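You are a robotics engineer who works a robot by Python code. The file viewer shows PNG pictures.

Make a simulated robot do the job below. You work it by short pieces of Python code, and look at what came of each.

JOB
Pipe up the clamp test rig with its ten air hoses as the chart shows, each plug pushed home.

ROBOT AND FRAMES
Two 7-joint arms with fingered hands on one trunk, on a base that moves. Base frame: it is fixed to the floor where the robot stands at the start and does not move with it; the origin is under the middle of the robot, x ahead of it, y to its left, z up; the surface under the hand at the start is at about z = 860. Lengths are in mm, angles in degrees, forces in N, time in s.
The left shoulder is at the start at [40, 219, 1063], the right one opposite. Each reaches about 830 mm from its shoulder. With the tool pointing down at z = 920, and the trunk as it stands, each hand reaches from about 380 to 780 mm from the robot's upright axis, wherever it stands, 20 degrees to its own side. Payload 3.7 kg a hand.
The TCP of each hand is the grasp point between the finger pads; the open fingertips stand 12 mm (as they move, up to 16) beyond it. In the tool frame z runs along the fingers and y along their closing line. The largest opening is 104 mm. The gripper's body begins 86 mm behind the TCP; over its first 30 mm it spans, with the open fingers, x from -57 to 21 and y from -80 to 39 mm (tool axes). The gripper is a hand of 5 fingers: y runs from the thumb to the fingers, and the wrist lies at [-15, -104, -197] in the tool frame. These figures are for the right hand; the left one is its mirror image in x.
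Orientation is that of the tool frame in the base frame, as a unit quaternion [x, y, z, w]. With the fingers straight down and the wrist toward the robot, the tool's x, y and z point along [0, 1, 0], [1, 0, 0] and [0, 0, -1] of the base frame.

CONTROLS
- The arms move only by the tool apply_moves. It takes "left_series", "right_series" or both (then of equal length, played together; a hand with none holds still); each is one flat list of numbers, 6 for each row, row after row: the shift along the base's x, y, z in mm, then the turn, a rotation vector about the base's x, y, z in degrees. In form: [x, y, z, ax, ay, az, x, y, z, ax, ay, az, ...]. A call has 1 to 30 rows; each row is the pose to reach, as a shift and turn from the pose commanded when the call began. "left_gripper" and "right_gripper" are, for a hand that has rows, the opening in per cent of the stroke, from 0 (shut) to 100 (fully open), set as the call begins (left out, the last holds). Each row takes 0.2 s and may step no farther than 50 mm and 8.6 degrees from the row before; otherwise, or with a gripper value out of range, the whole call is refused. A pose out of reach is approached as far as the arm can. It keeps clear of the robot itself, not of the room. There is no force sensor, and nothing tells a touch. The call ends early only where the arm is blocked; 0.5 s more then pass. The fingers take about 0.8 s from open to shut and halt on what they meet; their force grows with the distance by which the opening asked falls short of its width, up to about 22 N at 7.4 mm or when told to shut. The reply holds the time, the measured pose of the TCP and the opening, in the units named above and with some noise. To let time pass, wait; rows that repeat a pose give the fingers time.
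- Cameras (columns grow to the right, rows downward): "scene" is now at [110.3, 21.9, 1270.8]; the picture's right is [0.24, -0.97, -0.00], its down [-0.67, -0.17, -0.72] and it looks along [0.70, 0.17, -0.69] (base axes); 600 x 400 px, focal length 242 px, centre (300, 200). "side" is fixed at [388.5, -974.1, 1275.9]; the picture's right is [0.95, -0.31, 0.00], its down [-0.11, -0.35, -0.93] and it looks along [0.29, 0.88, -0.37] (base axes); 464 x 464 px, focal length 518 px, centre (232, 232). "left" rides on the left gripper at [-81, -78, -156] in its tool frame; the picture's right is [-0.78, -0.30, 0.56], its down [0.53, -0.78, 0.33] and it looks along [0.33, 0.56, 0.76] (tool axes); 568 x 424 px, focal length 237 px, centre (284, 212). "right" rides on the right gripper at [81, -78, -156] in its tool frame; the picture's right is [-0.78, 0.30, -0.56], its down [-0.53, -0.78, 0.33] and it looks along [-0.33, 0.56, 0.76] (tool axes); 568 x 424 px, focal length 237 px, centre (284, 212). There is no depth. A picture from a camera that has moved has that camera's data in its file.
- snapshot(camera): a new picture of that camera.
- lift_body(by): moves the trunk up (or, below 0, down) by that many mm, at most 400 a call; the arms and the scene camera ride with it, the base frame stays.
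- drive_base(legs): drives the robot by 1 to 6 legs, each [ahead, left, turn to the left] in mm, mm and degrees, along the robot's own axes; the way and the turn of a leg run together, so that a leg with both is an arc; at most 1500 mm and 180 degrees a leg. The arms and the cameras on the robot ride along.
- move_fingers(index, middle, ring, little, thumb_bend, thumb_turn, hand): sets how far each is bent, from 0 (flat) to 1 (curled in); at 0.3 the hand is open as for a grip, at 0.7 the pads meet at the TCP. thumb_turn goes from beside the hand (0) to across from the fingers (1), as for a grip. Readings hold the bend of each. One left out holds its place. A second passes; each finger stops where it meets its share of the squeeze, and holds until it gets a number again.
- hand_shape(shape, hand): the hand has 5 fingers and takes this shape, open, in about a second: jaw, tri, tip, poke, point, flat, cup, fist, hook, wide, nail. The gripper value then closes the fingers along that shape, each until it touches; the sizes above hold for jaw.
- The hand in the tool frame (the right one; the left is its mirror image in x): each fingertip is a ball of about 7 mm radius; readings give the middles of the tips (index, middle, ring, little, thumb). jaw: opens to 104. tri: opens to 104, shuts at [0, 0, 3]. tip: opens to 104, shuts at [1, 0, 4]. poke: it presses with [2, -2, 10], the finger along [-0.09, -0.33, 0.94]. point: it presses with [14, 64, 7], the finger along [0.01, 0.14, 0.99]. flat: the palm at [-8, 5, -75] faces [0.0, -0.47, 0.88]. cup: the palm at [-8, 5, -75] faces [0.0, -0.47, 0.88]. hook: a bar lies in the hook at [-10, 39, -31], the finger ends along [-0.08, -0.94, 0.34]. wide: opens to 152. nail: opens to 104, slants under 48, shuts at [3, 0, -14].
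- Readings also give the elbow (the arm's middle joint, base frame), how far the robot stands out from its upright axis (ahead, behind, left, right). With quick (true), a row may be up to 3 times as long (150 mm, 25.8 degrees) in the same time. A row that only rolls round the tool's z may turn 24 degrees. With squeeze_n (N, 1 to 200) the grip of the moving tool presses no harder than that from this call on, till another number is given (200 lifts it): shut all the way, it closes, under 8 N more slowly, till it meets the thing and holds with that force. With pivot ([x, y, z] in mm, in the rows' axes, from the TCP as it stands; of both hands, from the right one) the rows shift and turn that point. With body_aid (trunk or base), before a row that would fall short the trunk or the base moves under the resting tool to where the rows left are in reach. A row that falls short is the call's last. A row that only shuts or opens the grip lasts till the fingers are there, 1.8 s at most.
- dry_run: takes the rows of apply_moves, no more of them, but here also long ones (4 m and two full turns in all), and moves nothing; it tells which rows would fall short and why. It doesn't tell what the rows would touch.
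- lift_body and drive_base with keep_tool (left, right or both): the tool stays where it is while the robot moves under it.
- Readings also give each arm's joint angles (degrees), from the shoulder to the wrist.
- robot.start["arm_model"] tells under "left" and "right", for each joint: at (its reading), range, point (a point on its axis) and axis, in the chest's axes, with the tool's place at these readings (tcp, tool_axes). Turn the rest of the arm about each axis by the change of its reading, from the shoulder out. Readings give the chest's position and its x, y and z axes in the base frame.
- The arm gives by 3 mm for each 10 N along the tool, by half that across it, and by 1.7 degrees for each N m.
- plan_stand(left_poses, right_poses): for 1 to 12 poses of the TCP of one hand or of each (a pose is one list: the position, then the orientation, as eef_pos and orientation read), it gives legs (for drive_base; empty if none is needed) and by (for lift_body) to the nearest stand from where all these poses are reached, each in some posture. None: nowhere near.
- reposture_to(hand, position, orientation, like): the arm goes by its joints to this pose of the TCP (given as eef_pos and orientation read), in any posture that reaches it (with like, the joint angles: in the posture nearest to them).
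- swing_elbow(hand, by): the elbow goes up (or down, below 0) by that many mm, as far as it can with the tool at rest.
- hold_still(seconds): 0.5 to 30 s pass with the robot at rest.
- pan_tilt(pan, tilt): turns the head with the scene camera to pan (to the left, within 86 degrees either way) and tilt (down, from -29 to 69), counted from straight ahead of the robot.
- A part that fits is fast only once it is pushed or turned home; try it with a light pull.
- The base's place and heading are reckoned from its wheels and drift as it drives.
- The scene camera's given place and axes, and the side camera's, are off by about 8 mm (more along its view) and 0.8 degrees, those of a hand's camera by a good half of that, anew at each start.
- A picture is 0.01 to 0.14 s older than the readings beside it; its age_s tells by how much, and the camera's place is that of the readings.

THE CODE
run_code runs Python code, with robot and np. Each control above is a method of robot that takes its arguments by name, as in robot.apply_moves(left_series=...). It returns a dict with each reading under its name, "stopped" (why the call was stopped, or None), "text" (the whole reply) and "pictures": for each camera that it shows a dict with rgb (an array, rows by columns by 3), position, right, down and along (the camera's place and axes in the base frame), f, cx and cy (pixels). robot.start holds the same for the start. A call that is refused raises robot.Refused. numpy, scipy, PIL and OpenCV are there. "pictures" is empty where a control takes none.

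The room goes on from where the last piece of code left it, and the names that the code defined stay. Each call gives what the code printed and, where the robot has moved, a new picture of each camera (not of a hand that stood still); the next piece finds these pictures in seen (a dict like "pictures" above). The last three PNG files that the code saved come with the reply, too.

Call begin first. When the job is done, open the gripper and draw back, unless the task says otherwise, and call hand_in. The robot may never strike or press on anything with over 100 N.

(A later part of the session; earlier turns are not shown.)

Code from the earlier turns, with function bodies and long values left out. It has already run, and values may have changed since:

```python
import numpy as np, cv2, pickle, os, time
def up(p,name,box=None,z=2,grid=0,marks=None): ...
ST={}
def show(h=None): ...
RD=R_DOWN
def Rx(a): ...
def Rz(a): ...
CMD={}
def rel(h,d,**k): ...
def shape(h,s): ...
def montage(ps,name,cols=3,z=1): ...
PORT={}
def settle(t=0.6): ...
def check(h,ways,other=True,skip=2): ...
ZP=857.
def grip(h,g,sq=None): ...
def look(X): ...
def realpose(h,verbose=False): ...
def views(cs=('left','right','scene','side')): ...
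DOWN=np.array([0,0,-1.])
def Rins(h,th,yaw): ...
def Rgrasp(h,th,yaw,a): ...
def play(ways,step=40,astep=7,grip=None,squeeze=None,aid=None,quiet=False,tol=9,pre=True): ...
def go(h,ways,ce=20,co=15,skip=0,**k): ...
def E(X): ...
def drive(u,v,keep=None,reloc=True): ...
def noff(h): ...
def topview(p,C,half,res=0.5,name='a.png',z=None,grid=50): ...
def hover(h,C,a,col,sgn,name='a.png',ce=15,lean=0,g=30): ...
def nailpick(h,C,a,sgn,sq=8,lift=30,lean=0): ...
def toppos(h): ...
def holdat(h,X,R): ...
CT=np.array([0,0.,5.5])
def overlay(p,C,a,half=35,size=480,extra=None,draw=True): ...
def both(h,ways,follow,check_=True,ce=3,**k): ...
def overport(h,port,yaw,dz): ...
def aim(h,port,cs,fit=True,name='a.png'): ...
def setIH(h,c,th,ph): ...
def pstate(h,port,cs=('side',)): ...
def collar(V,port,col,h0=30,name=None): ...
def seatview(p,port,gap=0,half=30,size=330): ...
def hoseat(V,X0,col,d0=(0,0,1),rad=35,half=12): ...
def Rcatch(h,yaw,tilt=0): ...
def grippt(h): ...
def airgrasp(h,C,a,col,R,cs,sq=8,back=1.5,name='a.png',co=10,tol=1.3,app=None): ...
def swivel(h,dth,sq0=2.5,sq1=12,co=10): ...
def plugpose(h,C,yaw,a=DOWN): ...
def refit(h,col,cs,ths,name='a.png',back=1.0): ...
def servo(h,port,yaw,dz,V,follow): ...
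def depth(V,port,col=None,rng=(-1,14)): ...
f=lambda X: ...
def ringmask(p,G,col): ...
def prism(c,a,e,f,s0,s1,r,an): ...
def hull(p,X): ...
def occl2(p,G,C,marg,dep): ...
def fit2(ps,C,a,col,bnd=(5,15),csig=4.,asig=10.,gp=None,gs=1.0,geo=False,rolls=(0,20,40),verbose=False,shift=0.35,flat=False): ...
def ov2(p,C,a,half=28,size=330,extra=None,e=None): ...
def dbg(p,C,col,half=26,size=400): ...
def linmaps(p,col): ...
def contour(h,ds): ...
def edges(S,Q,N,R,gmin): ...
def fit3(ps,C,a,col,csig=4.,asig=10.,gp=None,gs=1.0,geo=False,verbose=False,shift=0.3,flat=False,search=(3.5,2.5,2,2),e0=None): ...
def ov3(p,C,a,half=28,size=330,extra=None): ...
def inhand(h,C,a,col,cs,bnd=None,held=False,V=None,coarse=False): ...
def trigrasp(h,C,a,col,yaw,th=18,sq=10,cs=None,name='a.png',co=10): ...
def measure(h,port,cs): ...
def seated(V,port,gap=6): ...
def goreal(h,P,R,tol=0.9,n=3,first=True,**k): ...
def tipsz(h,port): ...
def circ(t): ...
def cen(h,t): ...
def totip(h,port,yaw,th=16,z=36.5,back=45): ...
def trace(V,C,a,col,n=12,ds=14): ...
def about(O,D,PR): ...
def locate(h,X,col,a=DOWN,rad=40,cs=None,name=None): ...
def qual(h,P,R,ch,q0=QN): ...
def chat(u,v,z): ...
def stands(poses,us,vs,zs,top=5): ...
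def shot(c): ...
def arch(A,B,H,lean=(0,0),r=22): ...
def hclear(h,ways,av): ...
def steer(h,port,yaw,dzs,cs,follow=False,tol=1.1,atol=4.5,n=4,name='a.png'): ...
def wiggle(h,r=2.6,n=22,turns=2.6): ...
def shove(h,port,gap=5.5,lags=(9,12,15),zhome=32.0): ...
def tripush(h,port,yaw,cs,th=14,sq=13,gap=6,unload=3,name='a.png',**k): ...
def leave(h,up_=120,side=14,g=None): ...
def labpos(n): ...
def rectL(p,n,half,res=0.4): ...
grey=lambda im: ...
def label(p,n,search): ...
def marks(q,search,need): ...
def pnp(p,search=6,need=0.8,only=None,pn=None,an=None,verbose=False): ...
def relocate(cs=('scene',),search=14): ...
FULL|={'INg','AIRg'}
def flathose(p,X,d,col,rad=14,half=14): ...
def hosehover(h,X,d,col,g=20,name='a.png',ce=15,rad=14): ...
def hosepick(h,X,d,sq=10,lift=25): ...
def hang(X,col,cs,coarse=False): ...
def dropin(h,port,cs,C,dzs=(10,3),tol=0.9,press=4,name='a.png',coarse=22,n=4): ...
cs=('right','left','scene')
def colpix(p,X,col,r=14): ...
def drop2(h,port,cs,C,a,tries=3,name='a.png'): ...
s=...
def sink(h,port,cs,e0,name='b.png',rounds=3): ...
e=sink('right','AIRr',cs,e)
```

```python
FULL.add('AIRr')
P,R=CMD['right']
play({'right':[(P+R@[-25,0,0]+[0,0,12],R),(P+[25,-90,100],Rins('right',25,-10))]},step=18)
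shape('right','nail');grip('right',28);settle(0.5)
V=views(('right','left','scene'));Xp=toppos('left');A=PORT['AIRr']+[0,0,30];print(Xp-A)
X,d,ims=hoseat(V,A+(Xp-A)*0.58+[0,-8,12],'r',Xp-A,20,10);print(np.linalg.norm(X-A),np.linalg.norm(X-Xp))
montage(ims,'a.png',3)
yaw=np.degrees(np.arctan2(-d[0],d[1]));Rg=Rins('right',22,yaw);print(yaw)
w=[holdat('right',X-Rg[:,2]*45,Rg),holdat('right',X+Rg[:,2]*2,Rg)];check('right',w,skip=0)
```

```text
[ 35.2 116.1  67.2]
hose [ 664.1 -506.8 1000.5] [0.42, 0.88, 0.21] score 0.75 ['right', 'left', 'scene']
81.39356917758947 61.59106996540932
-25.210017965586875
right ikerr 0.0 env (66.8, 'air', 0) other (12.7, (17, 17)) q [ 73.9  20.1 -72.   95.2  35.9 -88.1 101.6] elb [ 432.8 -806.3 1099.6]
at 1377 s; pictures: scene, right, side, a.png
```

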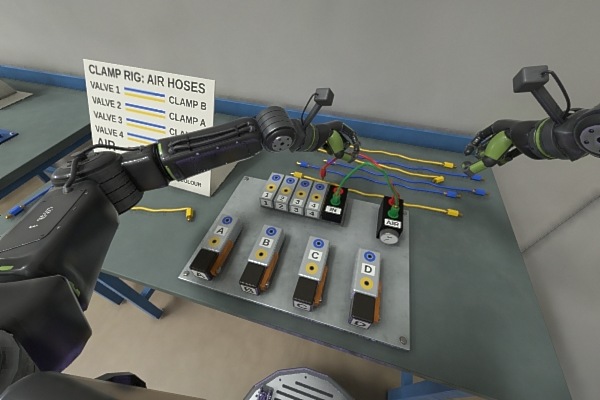

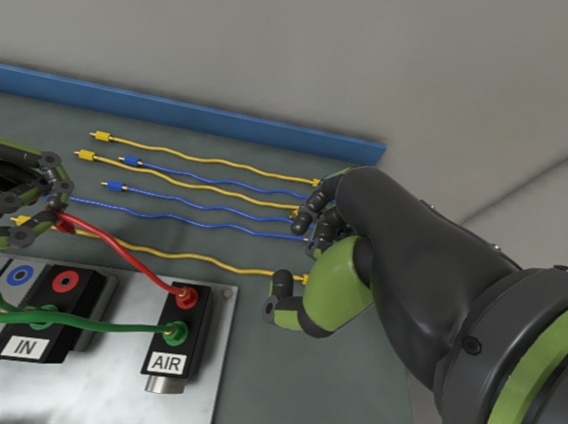

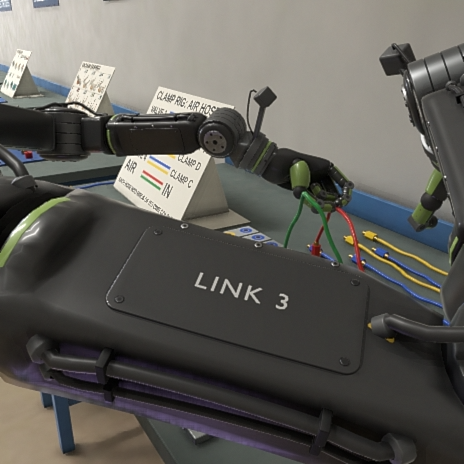

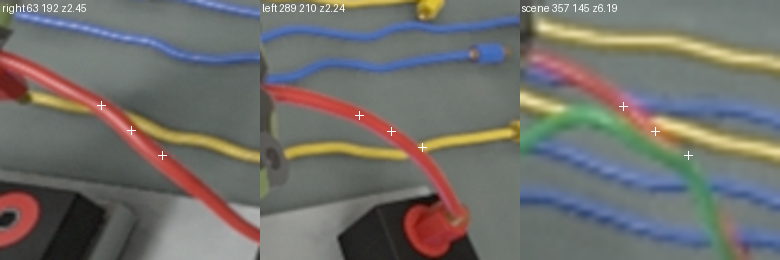

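```python
Rg=Rins('right',33,-15)
w=[holdat('right',X-Rg[:,2]*50,Rg),holdat('right',X+Rg[:,2]*3,Rg)];check('right',w,skip=0)
go('right',w[:1],co=10);go('right',w[1:],step=12,co=10);settle(0.6)
V=views(('right','left','scene'));X2,d2,ims=hoseat(V,X,'r',d,10,8);P,R=V['right']['real'];print(R.T@(X2-P)-noff('right'))
e=R.T@(X2-P)-noff('right')
montage(ims,'a.png',3)
```

```text
right ikerr 0.0 env (70.6, 'air', 0) other (27.5, (1, 1)) q [ 67.3  27.3 -66.8  99.8  36.6 -71.6  95.6] elb [ 410.8 -845.3 1073.4]
hose [ 662.2 -506.2 1001.4] [0.55, 0.81, 0.21] score 0.58 ['right', 'left', 'scene']
[-0.1 -3.2 -4.7]
at 1381 s; pictures: scene, right, side, a.png
```

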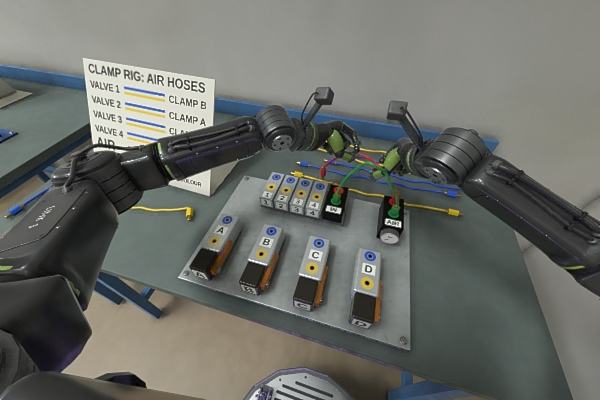

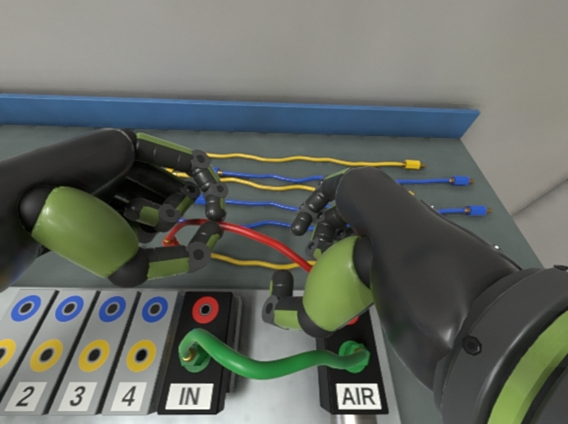

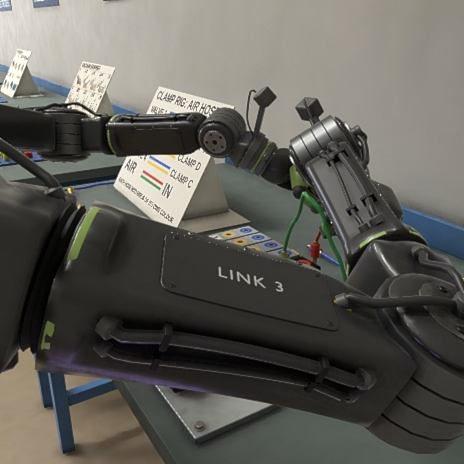

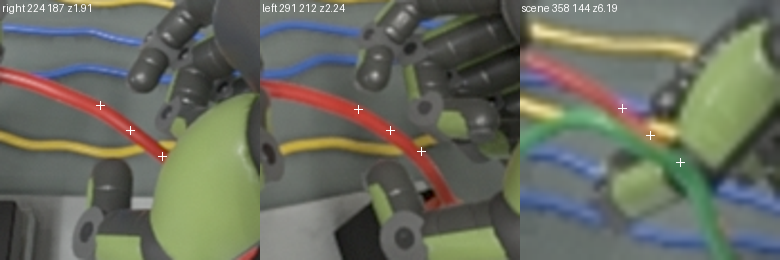

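```python
rel('right',R@[0,-2.5,-3.3],step=4);grip('right',0,6);settle(0.5);grip('right',0,10)
t=np.array(ST['right_fingertips']);print(t[0],t[4])
p1=shot('right')
grip('left',35);settle(0.6);P,R=CMD['left']
play({'left':[(P-R[:,2]*45+[0,0,10],R),(P-R[:,2]*90+[-20,30,40],R)]},step=15);settle(1)
montage([p1,shot('right')],'a.png',2)
```

```text
[  4.2   5.  -13.1] [  3.6 -11.  -14.8]
at 1391 s; pictures: scene, right, left, side, a.png
```

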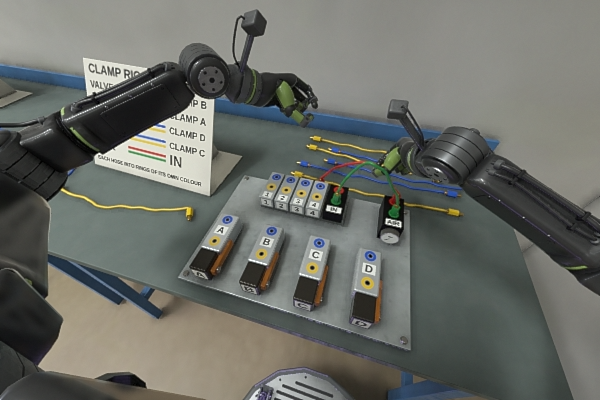

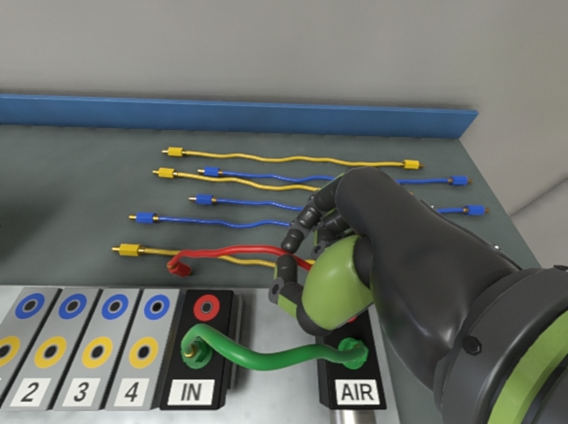

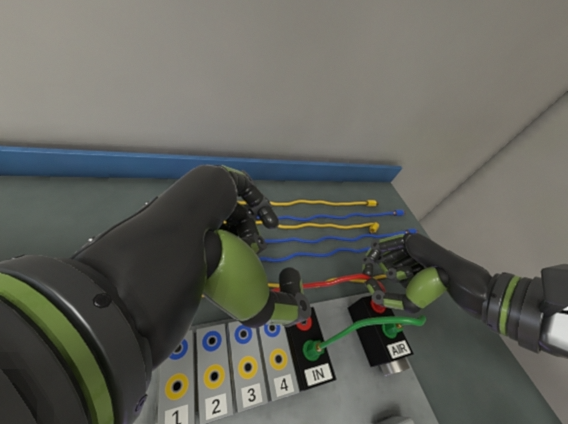

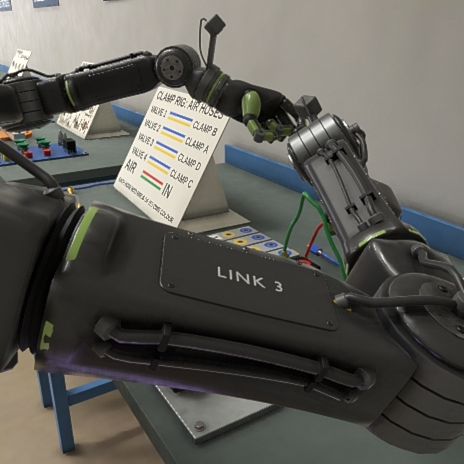

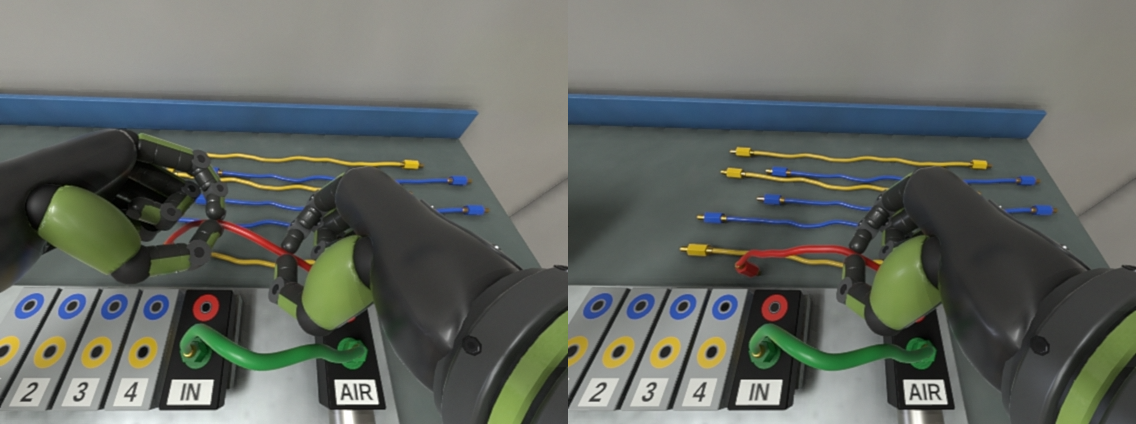

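```python
shape('left','tri');grip('left',32)
Rl=Rins('left',18,-25)
go('left',[(PORT['INr']+[0,130,110],Rl)],ce=15)
A=PORT['AIRr']+[0,0,30];w=[about(A,Rx(18),CMD['right']),about(A,Rz(6)@Rx(36),CMD['right'])];check('right',w,skip=0)
go('right',w,astep=4,ce=15);settle(2)
cs=('left','right','scene');print(toppos('right')-A)
C,a,V,ims=locate('left',A+[55,150,0],'r',DOWN,60,cs,'a.png');print(C-PORT['INr'])
```

```text
right ikerr 0.0 env (65.2, 'air', 10) other (187.4, (1, 0)) q [ 53.9  42.5 -55.5 100.6  61.8 -34.7  87.9] elb [ 346.2 -919.9 1040.5]
[15.3 19.1 79.3]
blob [ 718.6 -416.3  912.2] err 7.5 ['left', 'right', 'scene']
plug [ 716.7 -417.9  915.6] [-0.561, -0.071, -0.825] rms 0.379
at [ 715.2 -417.1  915. ] axis [-0.12, -0.02, -0.99] tilt 7 fit 0.40 n106 ['left', 'right', 'scene']
[75.7 11.1 -1.9]
at 1400 s; pictures: scene, right, left, side, a.png
```

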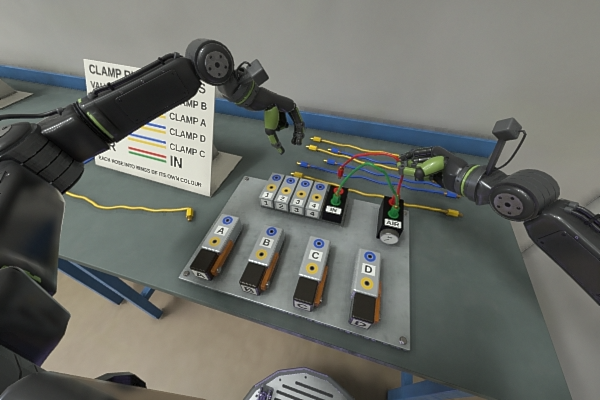

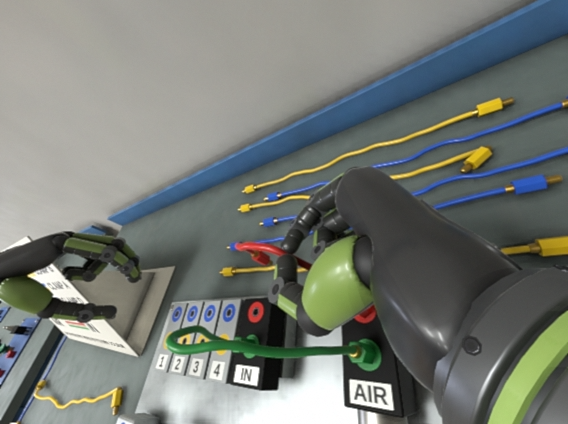

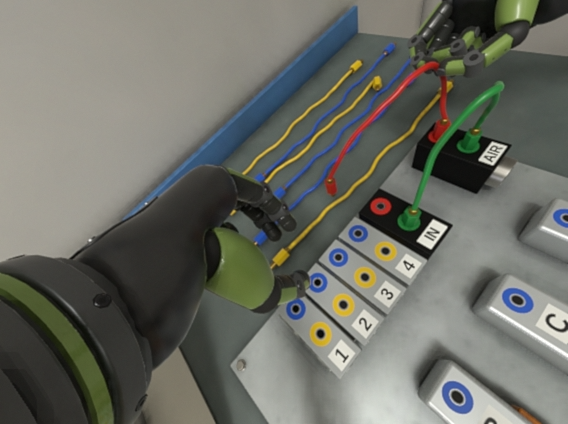

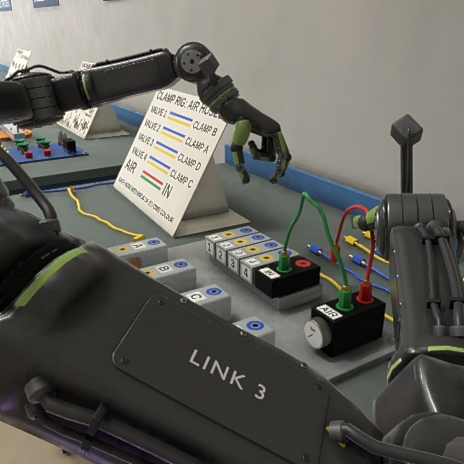

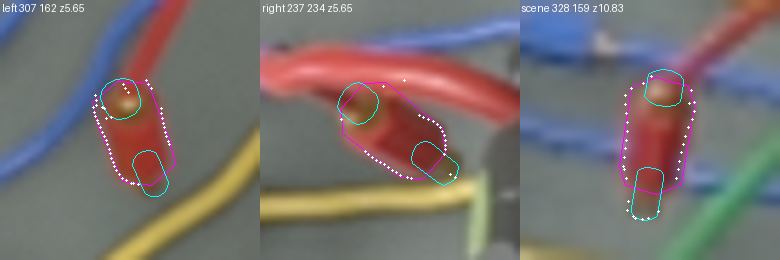

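```python
R=Rgrasp('left',18,-40,DOWN)
go('left',[(C-R@CT+R@[60,0,-50],R),(C-R@CT+R@[45,0,-8],R)],ce=8);settle(0.6)
C,a,V=hang(C,'r',cs,15);print(C,a)
C,a=trigrasp('left',C,DOWN,'r',-40,th=18,cs=cs,name='c.png')
go('left',[plugpose('left',C+[-10,-3,45],-40),overport('left','INr',-40,14)],ce=2,skip=2,step=15);settle(0.6)
e,V=steer('left','INr',-40,[9,3],cs)
```

```text
left ikerr 7.0 env (53.1, 'table', 0) other (153.9, (4, 0)) q [ 81.7   2.3 -65.6   3.  104.7 -69.4 -45.8] elb [ 435.2 -281.7 1140.8]
Traceback (most recent call last):
  File "code180", line 2, in <module>
    go('left',[(C-R@CT+R@[60,0,-50],R),(C-R@CT+R@[45,0,-8],R)],ce=8);settle(0.6)
    ~~^^^^^^^^^^^^^^^^^^^^^^^^^^^^^^^^^^^^^^^^^^^^^^^^^^^^^^^^^^^^^^
RuntimeError: path not clear
at 1400 s; pictures: none, as the robot has not moved
```

```python
rel('right',[0,3,-9],step=5)
drive(140,-520,keep='right');show();settle(1)
C,a,V=hang(C+[0,0,-9],'r',cs,25);print(C,a,toppos('right')-PORT['AIRr'])
R=Rgrasp('left',18,-40,DOWN)
go('left',[(C-R@CT+R@[60,0,-50],R),(C-R@CT+R@[45,0,-8],R)],ce=8);settle(0.6)
C,a,V=hang(C,'r',cs,15);print(C,a)
C,a=trigrasp('left',C,DOWN,'r',-40,th=18,cs=cs,name='c.png')
go('left',[plugpose('left',C+[-10,-3,52],-40),overport('left','INr',-40,14)],ce=2,skip=2,step=15);settle(0.6)
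e,V=steer('left','INr',-40,[9,3],cs)
```

```text
rig at [2.23, 18.94, 0.0, 1.51] marks 26 rms 0.04 base [ 138.1 -517.6    0. ]
left T [ 697.8 -301.4 1027.6] z [-0.13, -0.28, -0.95] y [0.91, -0.42, 0.0] open 33.0 q [80.1, 51.3, -69.2, 88.4, 93.4, -63.2, 13.0] elb [ 379.4  -48.2 1150.3]
right T [ 662.  -531.6 1008.1] z [0.04, 0.93, -0.37] y [0.98, -0.11, -0.16] open 0.3 q [44.6, 45.5, -51.3, 114.8, 48.2, -38.6, 99.6] elb [ 376.  -941.3 1020.4]
[ 729.6 -423.9  900. ] [-0.  0. -1.] [ 14.4  21.5 100.7]
[ 731.2 -425.9  897.6] [-0. -0. -1.]
left c [ 1.9 -1.1  4.5] th 18.8 ph 0.3 open 33.0 tips y [ 23.8  24.3 -23.8] rings [2, 10, 26] fit 0.39 n164 sd [0.6 0.5]
left c [-0.9 -0.1  6.4] th 19.2 ph -0.7 open 33.0 tips y [ 23.8  24.3 -23.8] rings [2, 10, 26] fit 0.55 n168 sd [0.9 0.6]
left c [0.3 0.5 8.4] th 16.1 ph -0.3 open 7.9 tips y [ 10.   10.2 -12.8] rings [2, 10, 26] fit 0.26 n87 sd [0.9 0.7]
tip-port [-0.7 -0.9 15.8] tilt 2.8 c [0.4 0.3 8.4] th 14 ph -0 fit 0.31 n121 lag [-1.2 -0.6  0.8] [10, 6, 26]
tip-port [-1.   0.7 10.5] tilt 1.7 c [-0.5 -0.4  7.1] th 13 ph -2 fit 0.40 n115 lag [0.4 1.1 1.6] [10, 6, 26]
tip-port [-0.4 -0.4  2.3] tilt 2.3 c [-0.6 -0.9  6.5] th 13 ph -2 fit 0.28 n100 lag [0.1 0.3 0.4] [9, 6, 26]
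=> e [-0.1 -0.5  1.9] tilt 1.6
at 1423 s; pictures: scene, right, left, side, c.png, a.png
```

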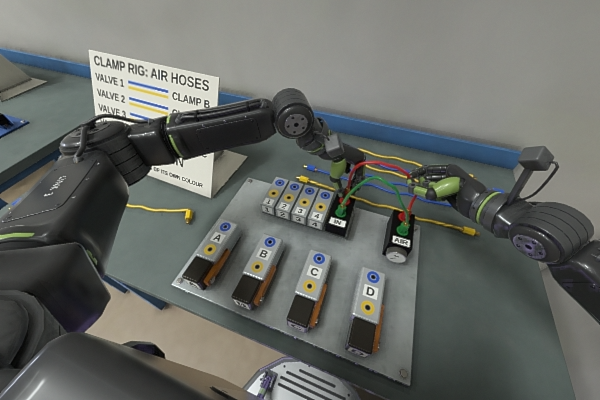

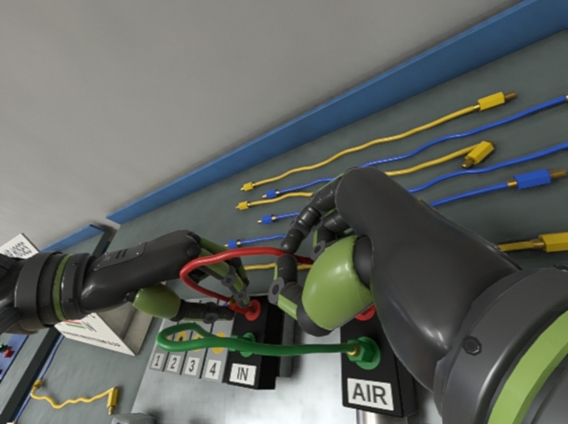

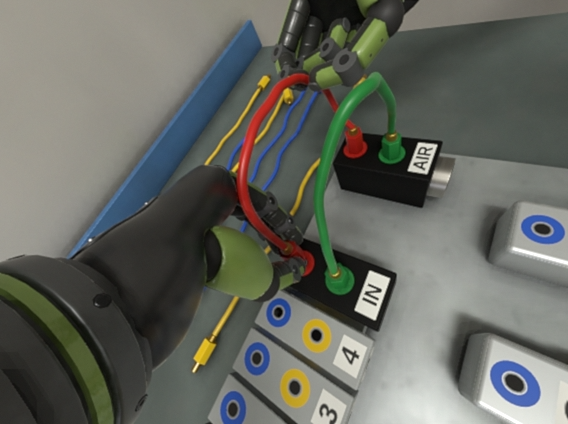

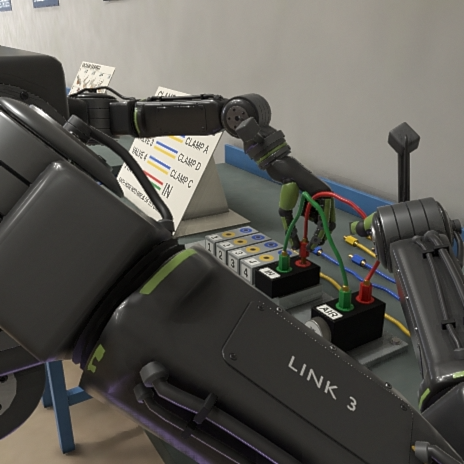

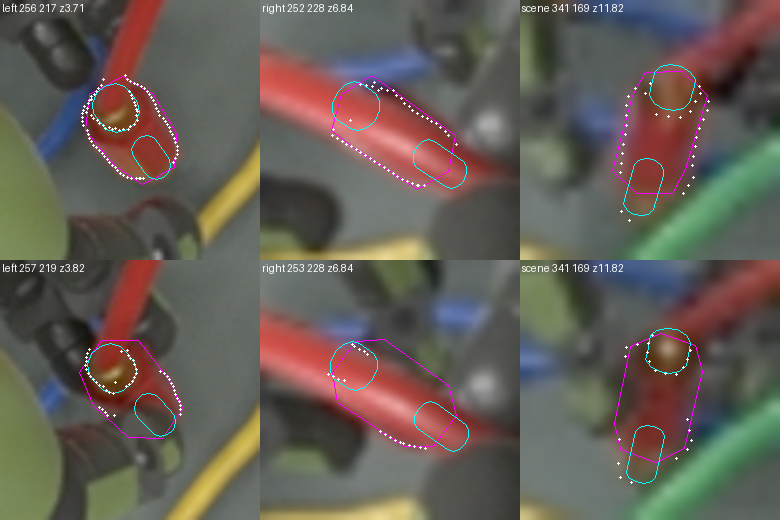

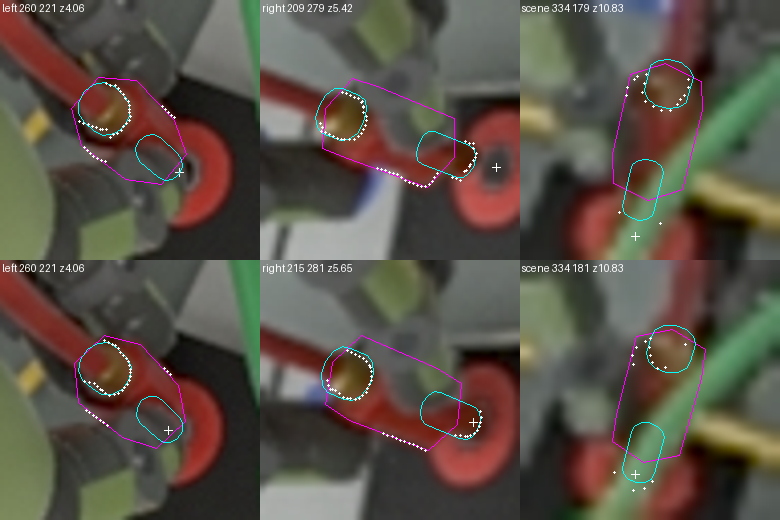

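```python
e=sink('left','INr',cs,e)
if e[2]<-3.5 and np.linalg.norm(e[:2])<3: g=tripush('left','INr',-40,cs,th=16,gap=12+e[2])
```

```text
[ 0.5 -0.2 -2.9] lag 1.1 | [-0.9  0.  -7.6] lag -0.1
tip-port [-1.1  1.7 -6.3] tilt 3.6 c [ 0.8 -1.2  5.3] th 12 ph -4 fit 0.24 n73 lag [0.4 0.6 0.7] [9, 5, 26]
c [ 2.7 -0.6] z38.6 | push lag3 z35.2 r9.7 c[2.3 0.2] | push lag7 z32.1 r10.1 c[ 1.6 -1.4] | push lag8 z29.8 r10.3 c[-0.1 -0.1]
INr gap 1.4 lean [-2.7  0.7] fit 0.54 n85 sd 0.51
at 1446 s; pictures: scene, left, side, b.png, a.png
```

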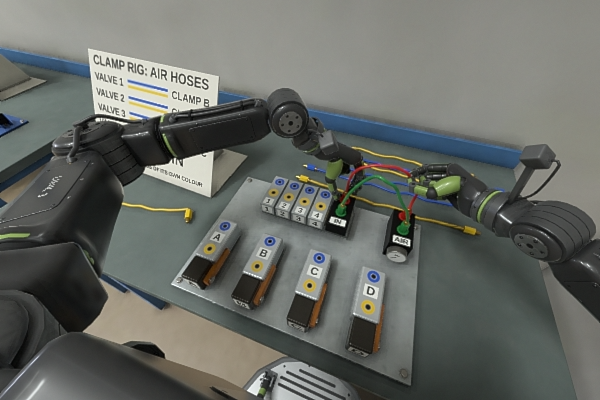

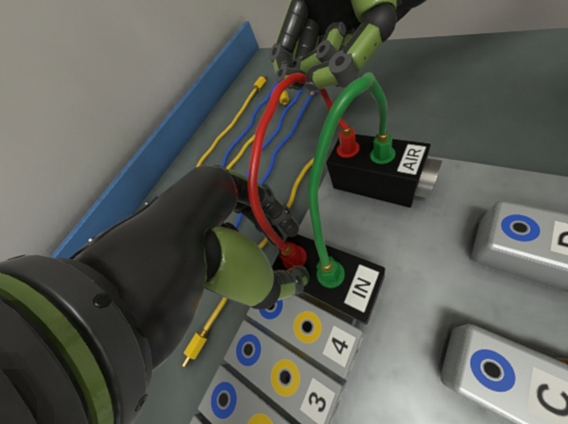

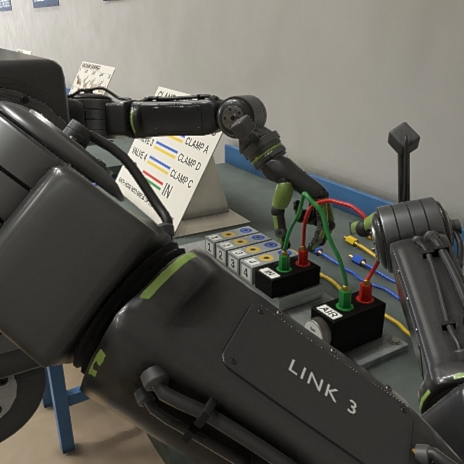

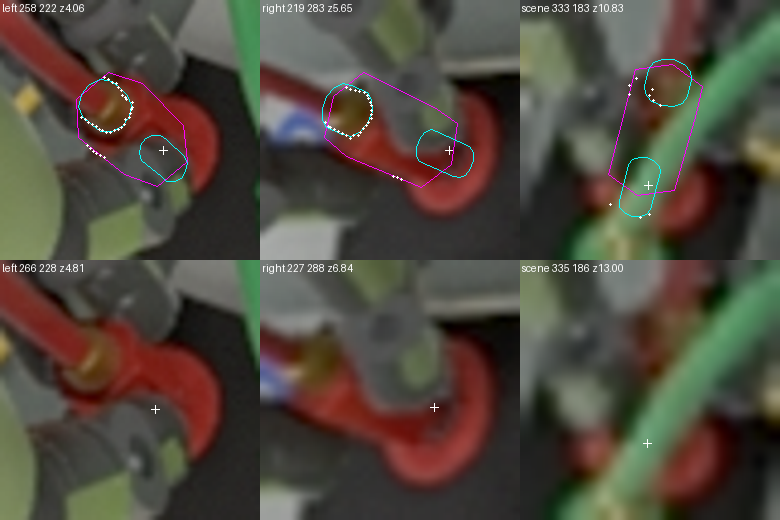

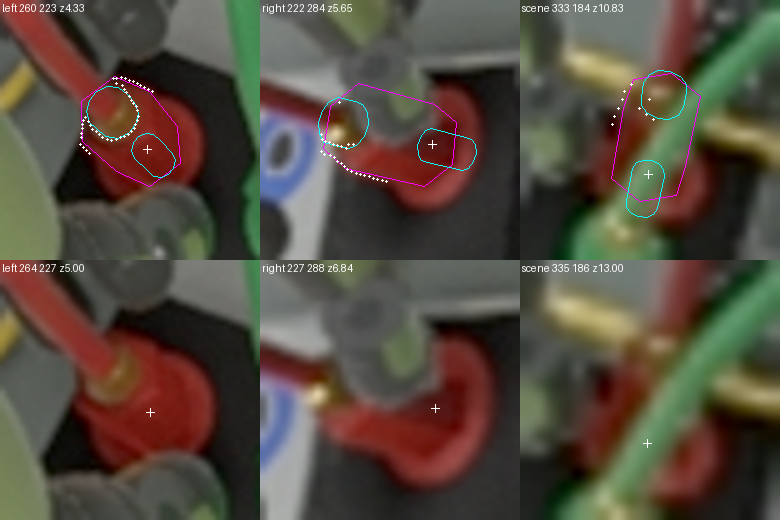

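```python
FULL.add('INr')
leave('left',110,22)
grip('right',36);settle(0.6);P,R=CMD['right']
play({'right':[(P-R[:,2]*30,R),(P-R[:,2]*70+[0,0,25],R)]},step=12);settle(1)
V=views(('side','left','right'))
print([(n,collar({'side':V['side']},n,n[-1])) for n in('INg','INr','AIRg','AIRr')])
montage([up(V['side'],None,(265,235,325,285),9),up(V['side'],None,(325,270,385,320),9)],'a.png',2)
```

```text
[('INg', [('side', 24.25)]), ('INr', [('side', 27.25)]), ('AIRg', [('side', 22.0)]), ('AIRr', [('side', 25.75)])]
at 1454 s; pictures: scene, right, left, side, a.png
```

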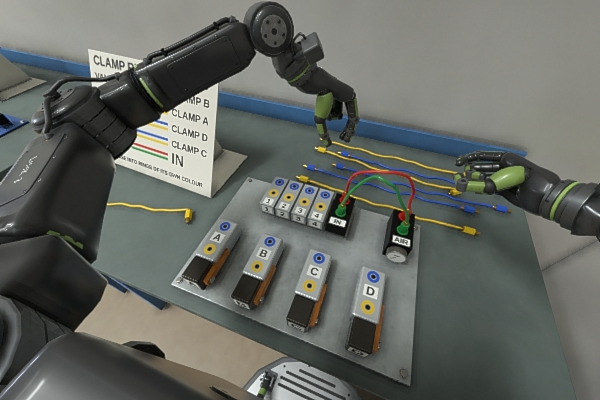

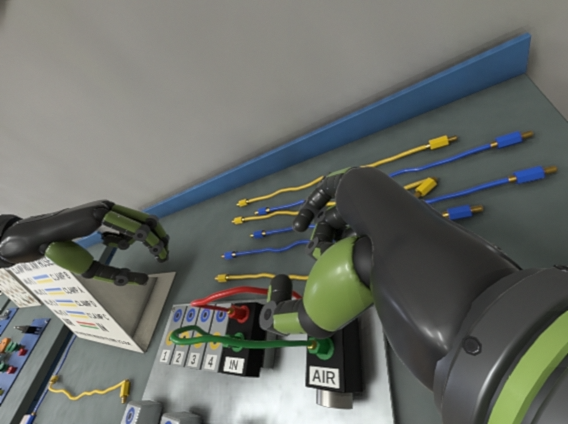

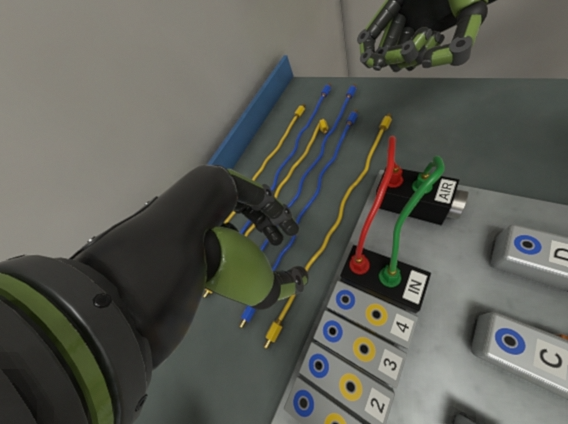

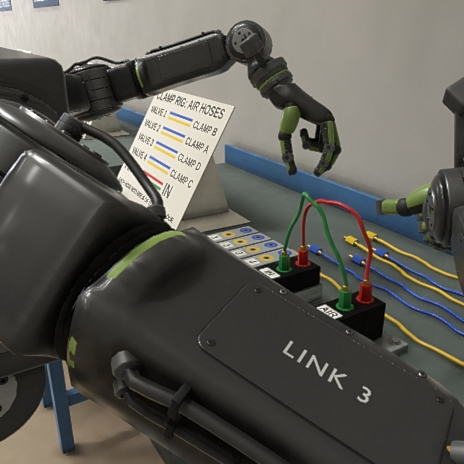

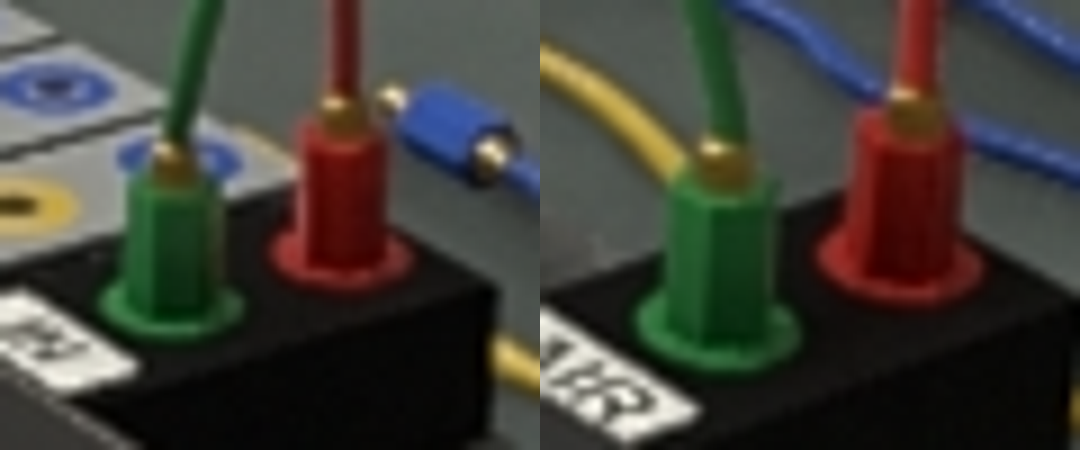

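```python
go('left',[(np.array([600,-220,1150.]),Rins('left',18,-20))])
go('right',[(np.array([690,-760,1090.]),Rins('right',35,0)),(np.array([720,-740,1000.]),Rins('right',5,0))]);show()
look(E([800,-560,857]));settle(0.6)
V=views(('right','scene'));print([V[k]['nring'] for k in V])
montage([topview(V['scene'],E([810,-570,857]),(330,150),0.6,None,853),topview(V['right'],E([810,-570,857]),(330,150),0.6,None,853)],'a.png',1)
```

```text
left T [ 598.6 -219.3 1151.1] z [-0.11, -0.29, -0.95] y [0.94, -0.34, -0.0] open 24.2 q [89.8, 69.1, -59.8, 101.1, 103.3, -79.4, 18.6] elb [ 295.8    1.8 1191. ]
right T [ 718.8 -740.7  997.8] z [-0.0, 0.09, -1.0] y [1.0, -0.0, -0.0] open 37.3 q [72.3, 53.3, -63.4, 101.0, 58.2, -74.8, 48.4] elb [ 403.4 -967.9 1128.4]
[0, 26]
at 1460 s; pictures: scene, right, left, side, a.png
```

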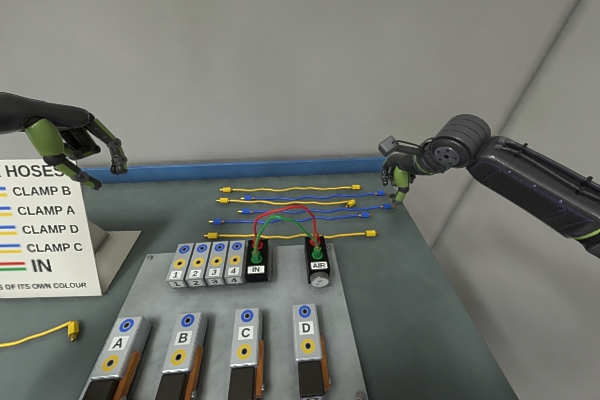

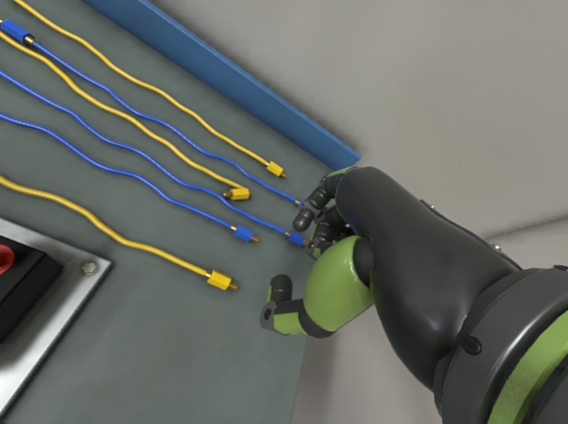

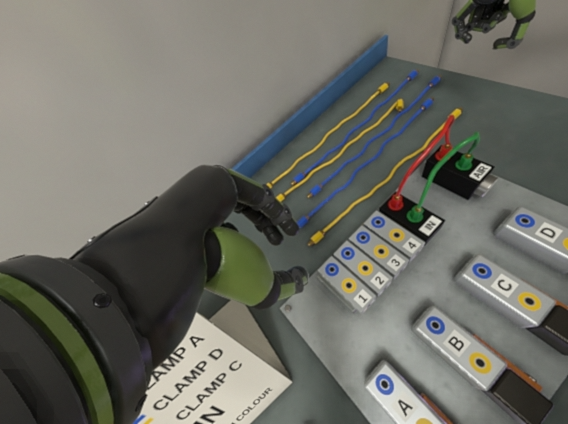

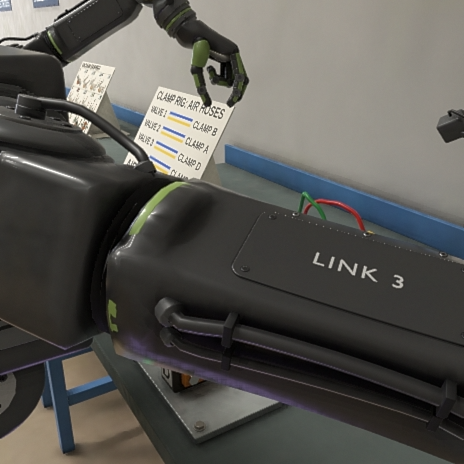

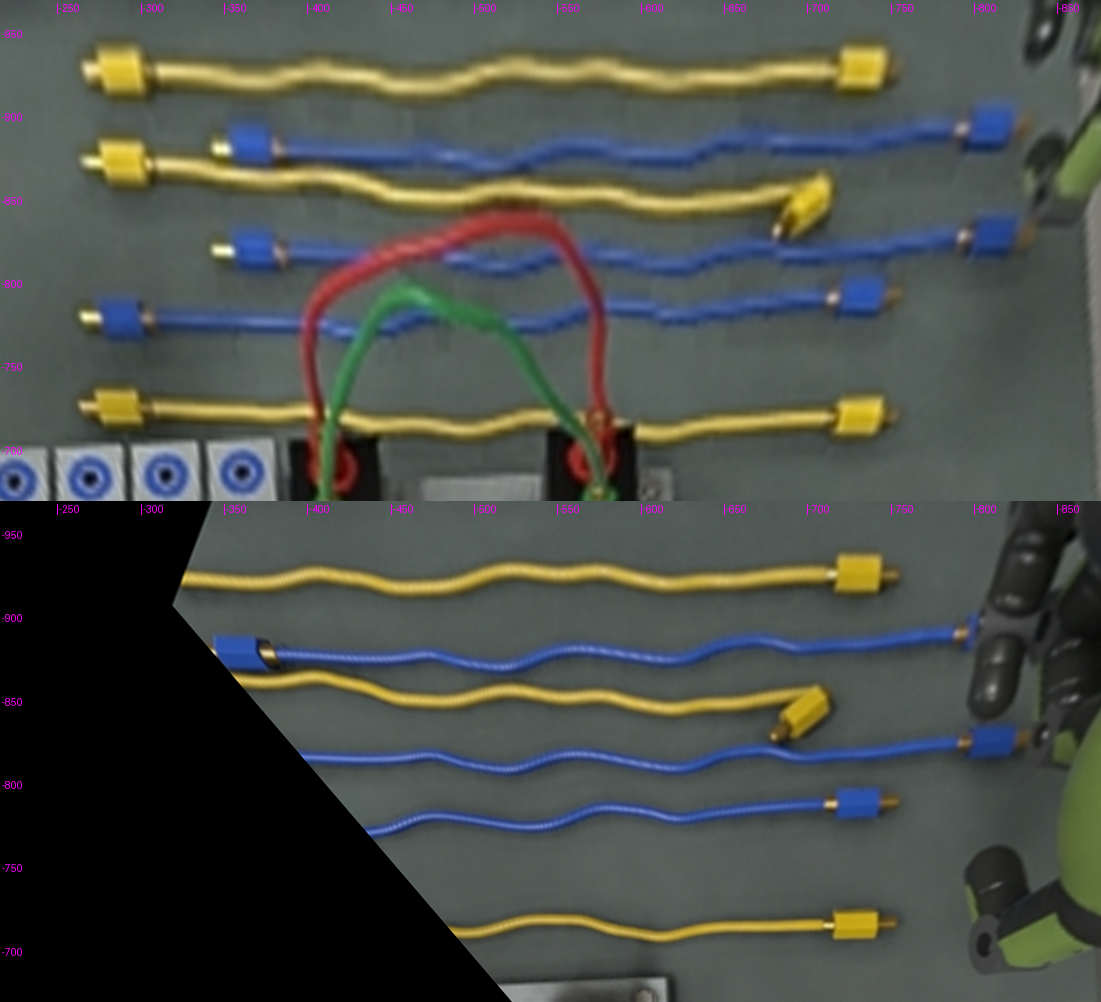

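```python
C,a=hover('right',[716,-729,ZP],[0,-1,0],'y',-1,g=28)
ok=nailpick('right',C,a,-1,lift=12);print(ok)
if ok:
    rel('right',[0,-178,0],step=15);settle(0.5)
    rel('right',[0,0,-9],step=5);grip('right',30);settle(0.5);rel('right',[0,20,70],step=15);settle(1)
    p=pnp(shot('scene'),8,0.7);topview(p,E([760,-690,857]),(270,110),0.6,'b.png',853)
```

```text
plug [ 715.  -729.6  857. ] [0.045, -0.999, 0.0] rms 0.148
down -3 [ 1.3  0.9 -0.3]
open 6.3 [  3.7   9.6 -13.2] [  2.5 -13.3 -15. ]
True
at 1480 s; pictures: scene, right, side, a.png, b.png
```

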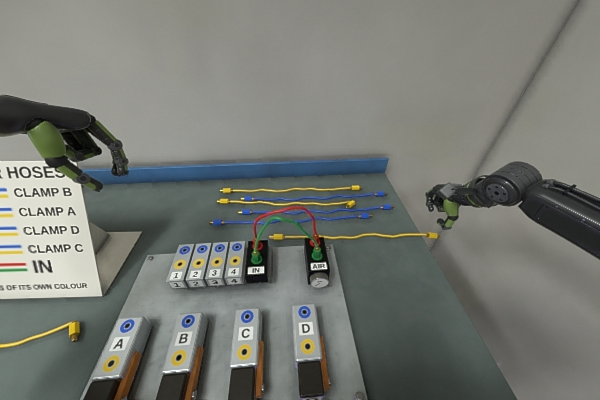

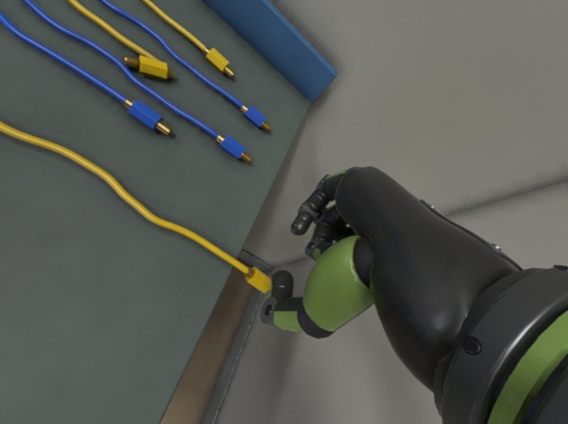

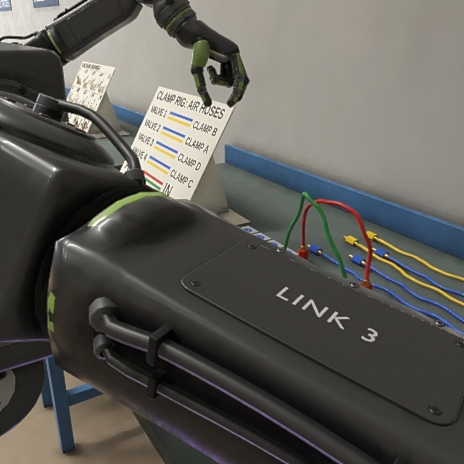

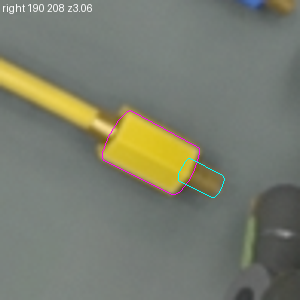

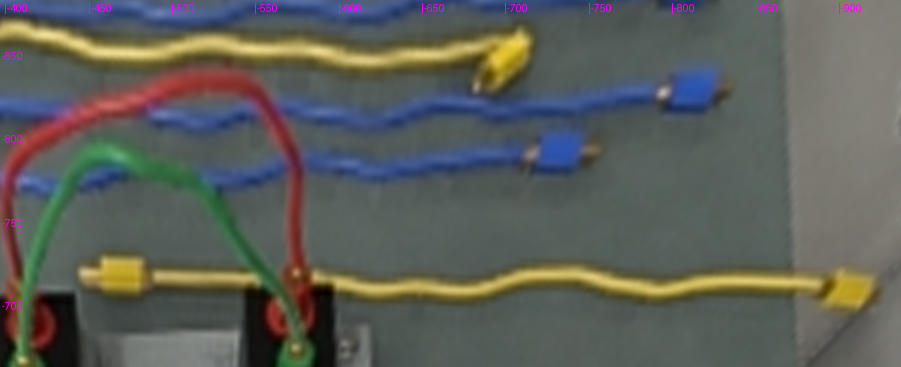

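```python
X,d=hosehover('right',[711,-690],[0,1,0],'y')
hosepick('right',X,d)
rel('right',[0,-10,290],step=15);settle(1.5)
Xp=toppos('right');look(Xp-[0,0,120])
cs=('right','left','scene')
C1,a,V,ims=locate('right',Xp+[0,115,-180],'y',DOWN,70,cs);C2,a,V,ims2=locate('right',Xp+[0,-115,-180],'y',DOWN,70,cs)
montage(ims+ims2,'b.png',3);print(C1-Xp,C2-Xp)
def Rhold(az,lean=30):
    """right hand; hose along the bearing az (0 = along u, + = to the left)"""
    return Rz(az)@Rx(lean)@Rz(90)@RD
def keyposes(vp,cp,yv=-45,yc=30):
    A,B=PORT[vp],PORT[cp];az=np.degrees(np.arctan2(*(A-B)[1::-1]));M=(A+B)/2;M[2]=1125;Rh=Rhold(az)
    return [('right',*holdat('right',M+[0,-30,0],Rh)),('right',*holdat('right',M+[0,0,200],Rh)),('left',A+[35,0,40],Rins('left',18,yv)),('left',B+[-25,0,40],Rins('left',18,yc)),('left',B+[0,0,20],Rins('left',18,yc))]
o=stands(keyposes('4y','Cy'),(-20,30,80,130),(-380,-450,-520,-590),(1150,1220,1290),6)
```

```text
hose [ 709.1 -690.   853. ] [-0.23, 0.97, 0.0] peak 131 n 57
down -2 [ 1.6  1.4 -0.1]
open 0.0 [  4.    4.3 -14.1] [  3.4 -11.9 -15.1] gap 16.2
blob [ 697.3 -595.3  993.2] err 1.7 ['right', 'left', 'scene']
plug [ 697.7 -595.4  991.8] [0.025, 0.027, -0.999] rms 0.179
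at [ 698.  -595.   991.9] axis [-0.0, 0.01, -1.0] tilt 0 fit 0.38 n129 ['right', 'left', 'scene']
blob [ 716.1 -816.3  998.2] err 1.5 ['right', 'left', 'scene']
plug [ 716.3 -815.9  997.5] [0.028, -0.316, -0.948] rms 0.09
at [ 715.9 -815.2 1000.2] axis [0.04, -0.32, -0.95] tilt 19 fit 0.45 n119 ['right', 'left', 'scene']
[  -6.4  103.7 -180.1] [  11.5 -116.5 -171.8]
(10, 30, -520, 1290, [42, 34, 28, 10, 17])
(7, 30, -450, 1290, [43, 39, 27, 7, 14])
(6, 30, -590, 1290, [32, 23, 23, 6, 13])
(5, -20, -520, 1220, [35, 9, 5, 12, 18])
(4, -20, -450, 1220, [37, 19, 4, 6, 12])
(4, 30, -380, 1150, [34, 22, 32, 4, 5])
at 1499 s; pictures: scene, right, side, a.png, b.png
```

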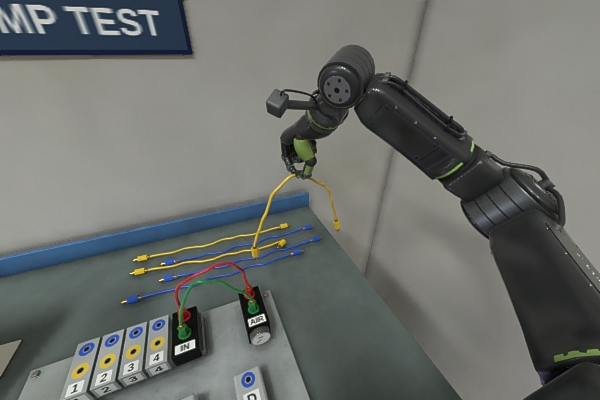

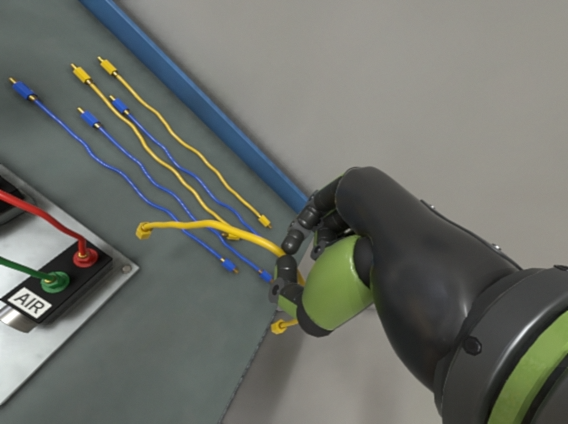

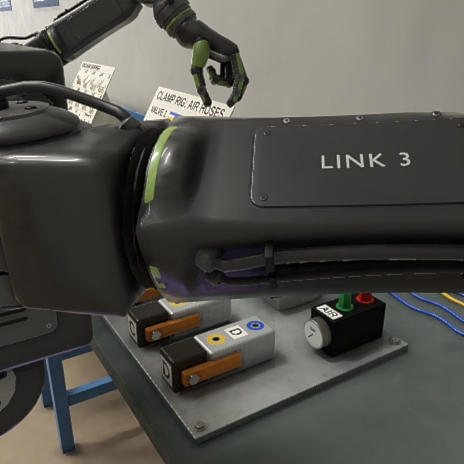

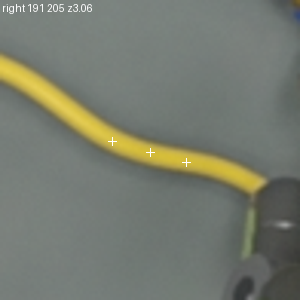

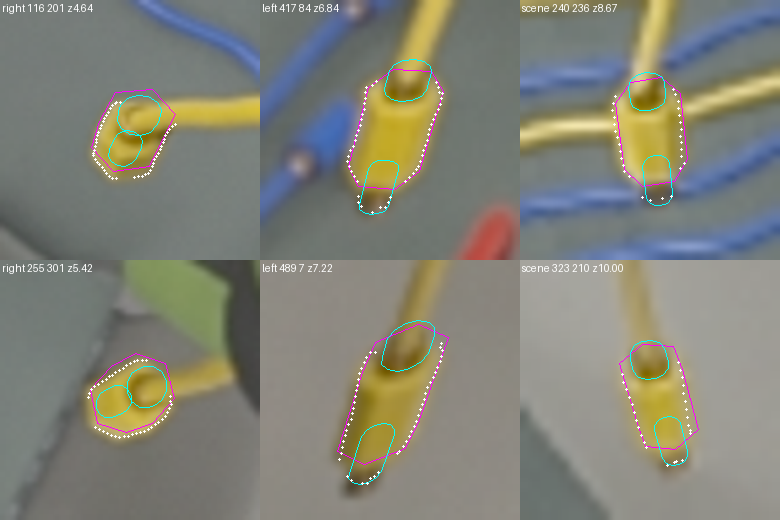

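```python
for yc in(15,0,-20):
    print('yc',yc);o=stands(keyposes('4y','Cy',-45,yc),(-10,30,70),(-380,-450,-520,-590),(1170,1230,1290),3)
ch=chat(30,-520,1260)
for yc in(30,15,0,-20): print(yc,qual('left',PORT['Cy']+[-25,0,40],Rins('left',18,yc),ch))
for h,P,R in keyposes('4y','Cy',-45,0): print(h,qual(h,P,R,ch))
```

```text
yc 15
(16, 30, -380, 1290, [39, 33, 23, 16, 23])
(15, 30, -450, 1290, [43, 39, 27, 15, 22])
(12, -10, -450, 1230, [39, 26, 12, 16, 22])
yc 0
(23, 30, -380, 1290, [39, 33, 23, 23, 29])
(17, 30, -380, 1230, [38, 29, 29, 17, 23])
(17, 70, -380, 1290, [39, 36, 40, 17, 23])
yc -20
(23, 30, -380, 1290, [39, 33, 23, 24, 31])
(19, 30, -380, 1230, [38, 29, 29, 19, 25])
(18, 30, -450, 1290, [43, 39, 27, 18, 25])
30 (np.float64(7.060088492318812), array([  48.1,   36.2,  -82.7,  136.9,   11.9, -105.1,  118.9]), array([ 265. , -120.5, 1083.6]))
15 (np.float64(5.81079854542287), array([ 48.4,  43.9, -81.4, 138.2,  14.7, -89.3, 106.1]), array([ 246.2,  -87.1, 1101.8]))
0 (np.float64(7.003951199260115), array([ 48.9,  50.3, -79.3, 137. ,  21.3, -73.2,  91.3]), array([ 228.6,  -61.7, 1120.3]))
-20 (np.float64(12.018933373123474), array([ 50.6,  55.3, -76.9, 132. ,  37.5, -55.3,  65.5]), array([ 216.3,  -44.1, 1139.3]))
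right (np.float64(42.20356694653616), array([ 68.2,  19.2, -59.5,  77.9, 117.6, -64.4, -56.9]), array([ 377.2, -814.6, 1156.9]))
right (np.float64(32.247186150233524), array([ 90.5,   9.2, -52.9,  65.1, 120.4, -74.1, -42. ]), array([ 403.5, -760.7, 1275.4]))
left (np.float64(31.005196070506116), array([ 67.8,  27.8, -68.2,  56. ,  99.3, -60.6, -25.2]), array([ 336.4, -158. , 1158.2]))
left (np.float64(7.003951199260115), array([ 48.9,  50.3, -79.3, 137. ,  21.3, -73.2,  91.3]), array([ 228.6,  -61.7, 1120.3]))
left (np.float64(13.607678010273048), array([ 48.1,  48.8, -79. , 130.4,  21.2, -68.4,  89. ]), array([ 231.3,  -67.4, 1114. ]))
at 1499 s; pictures: none, as the robot has not moved
```

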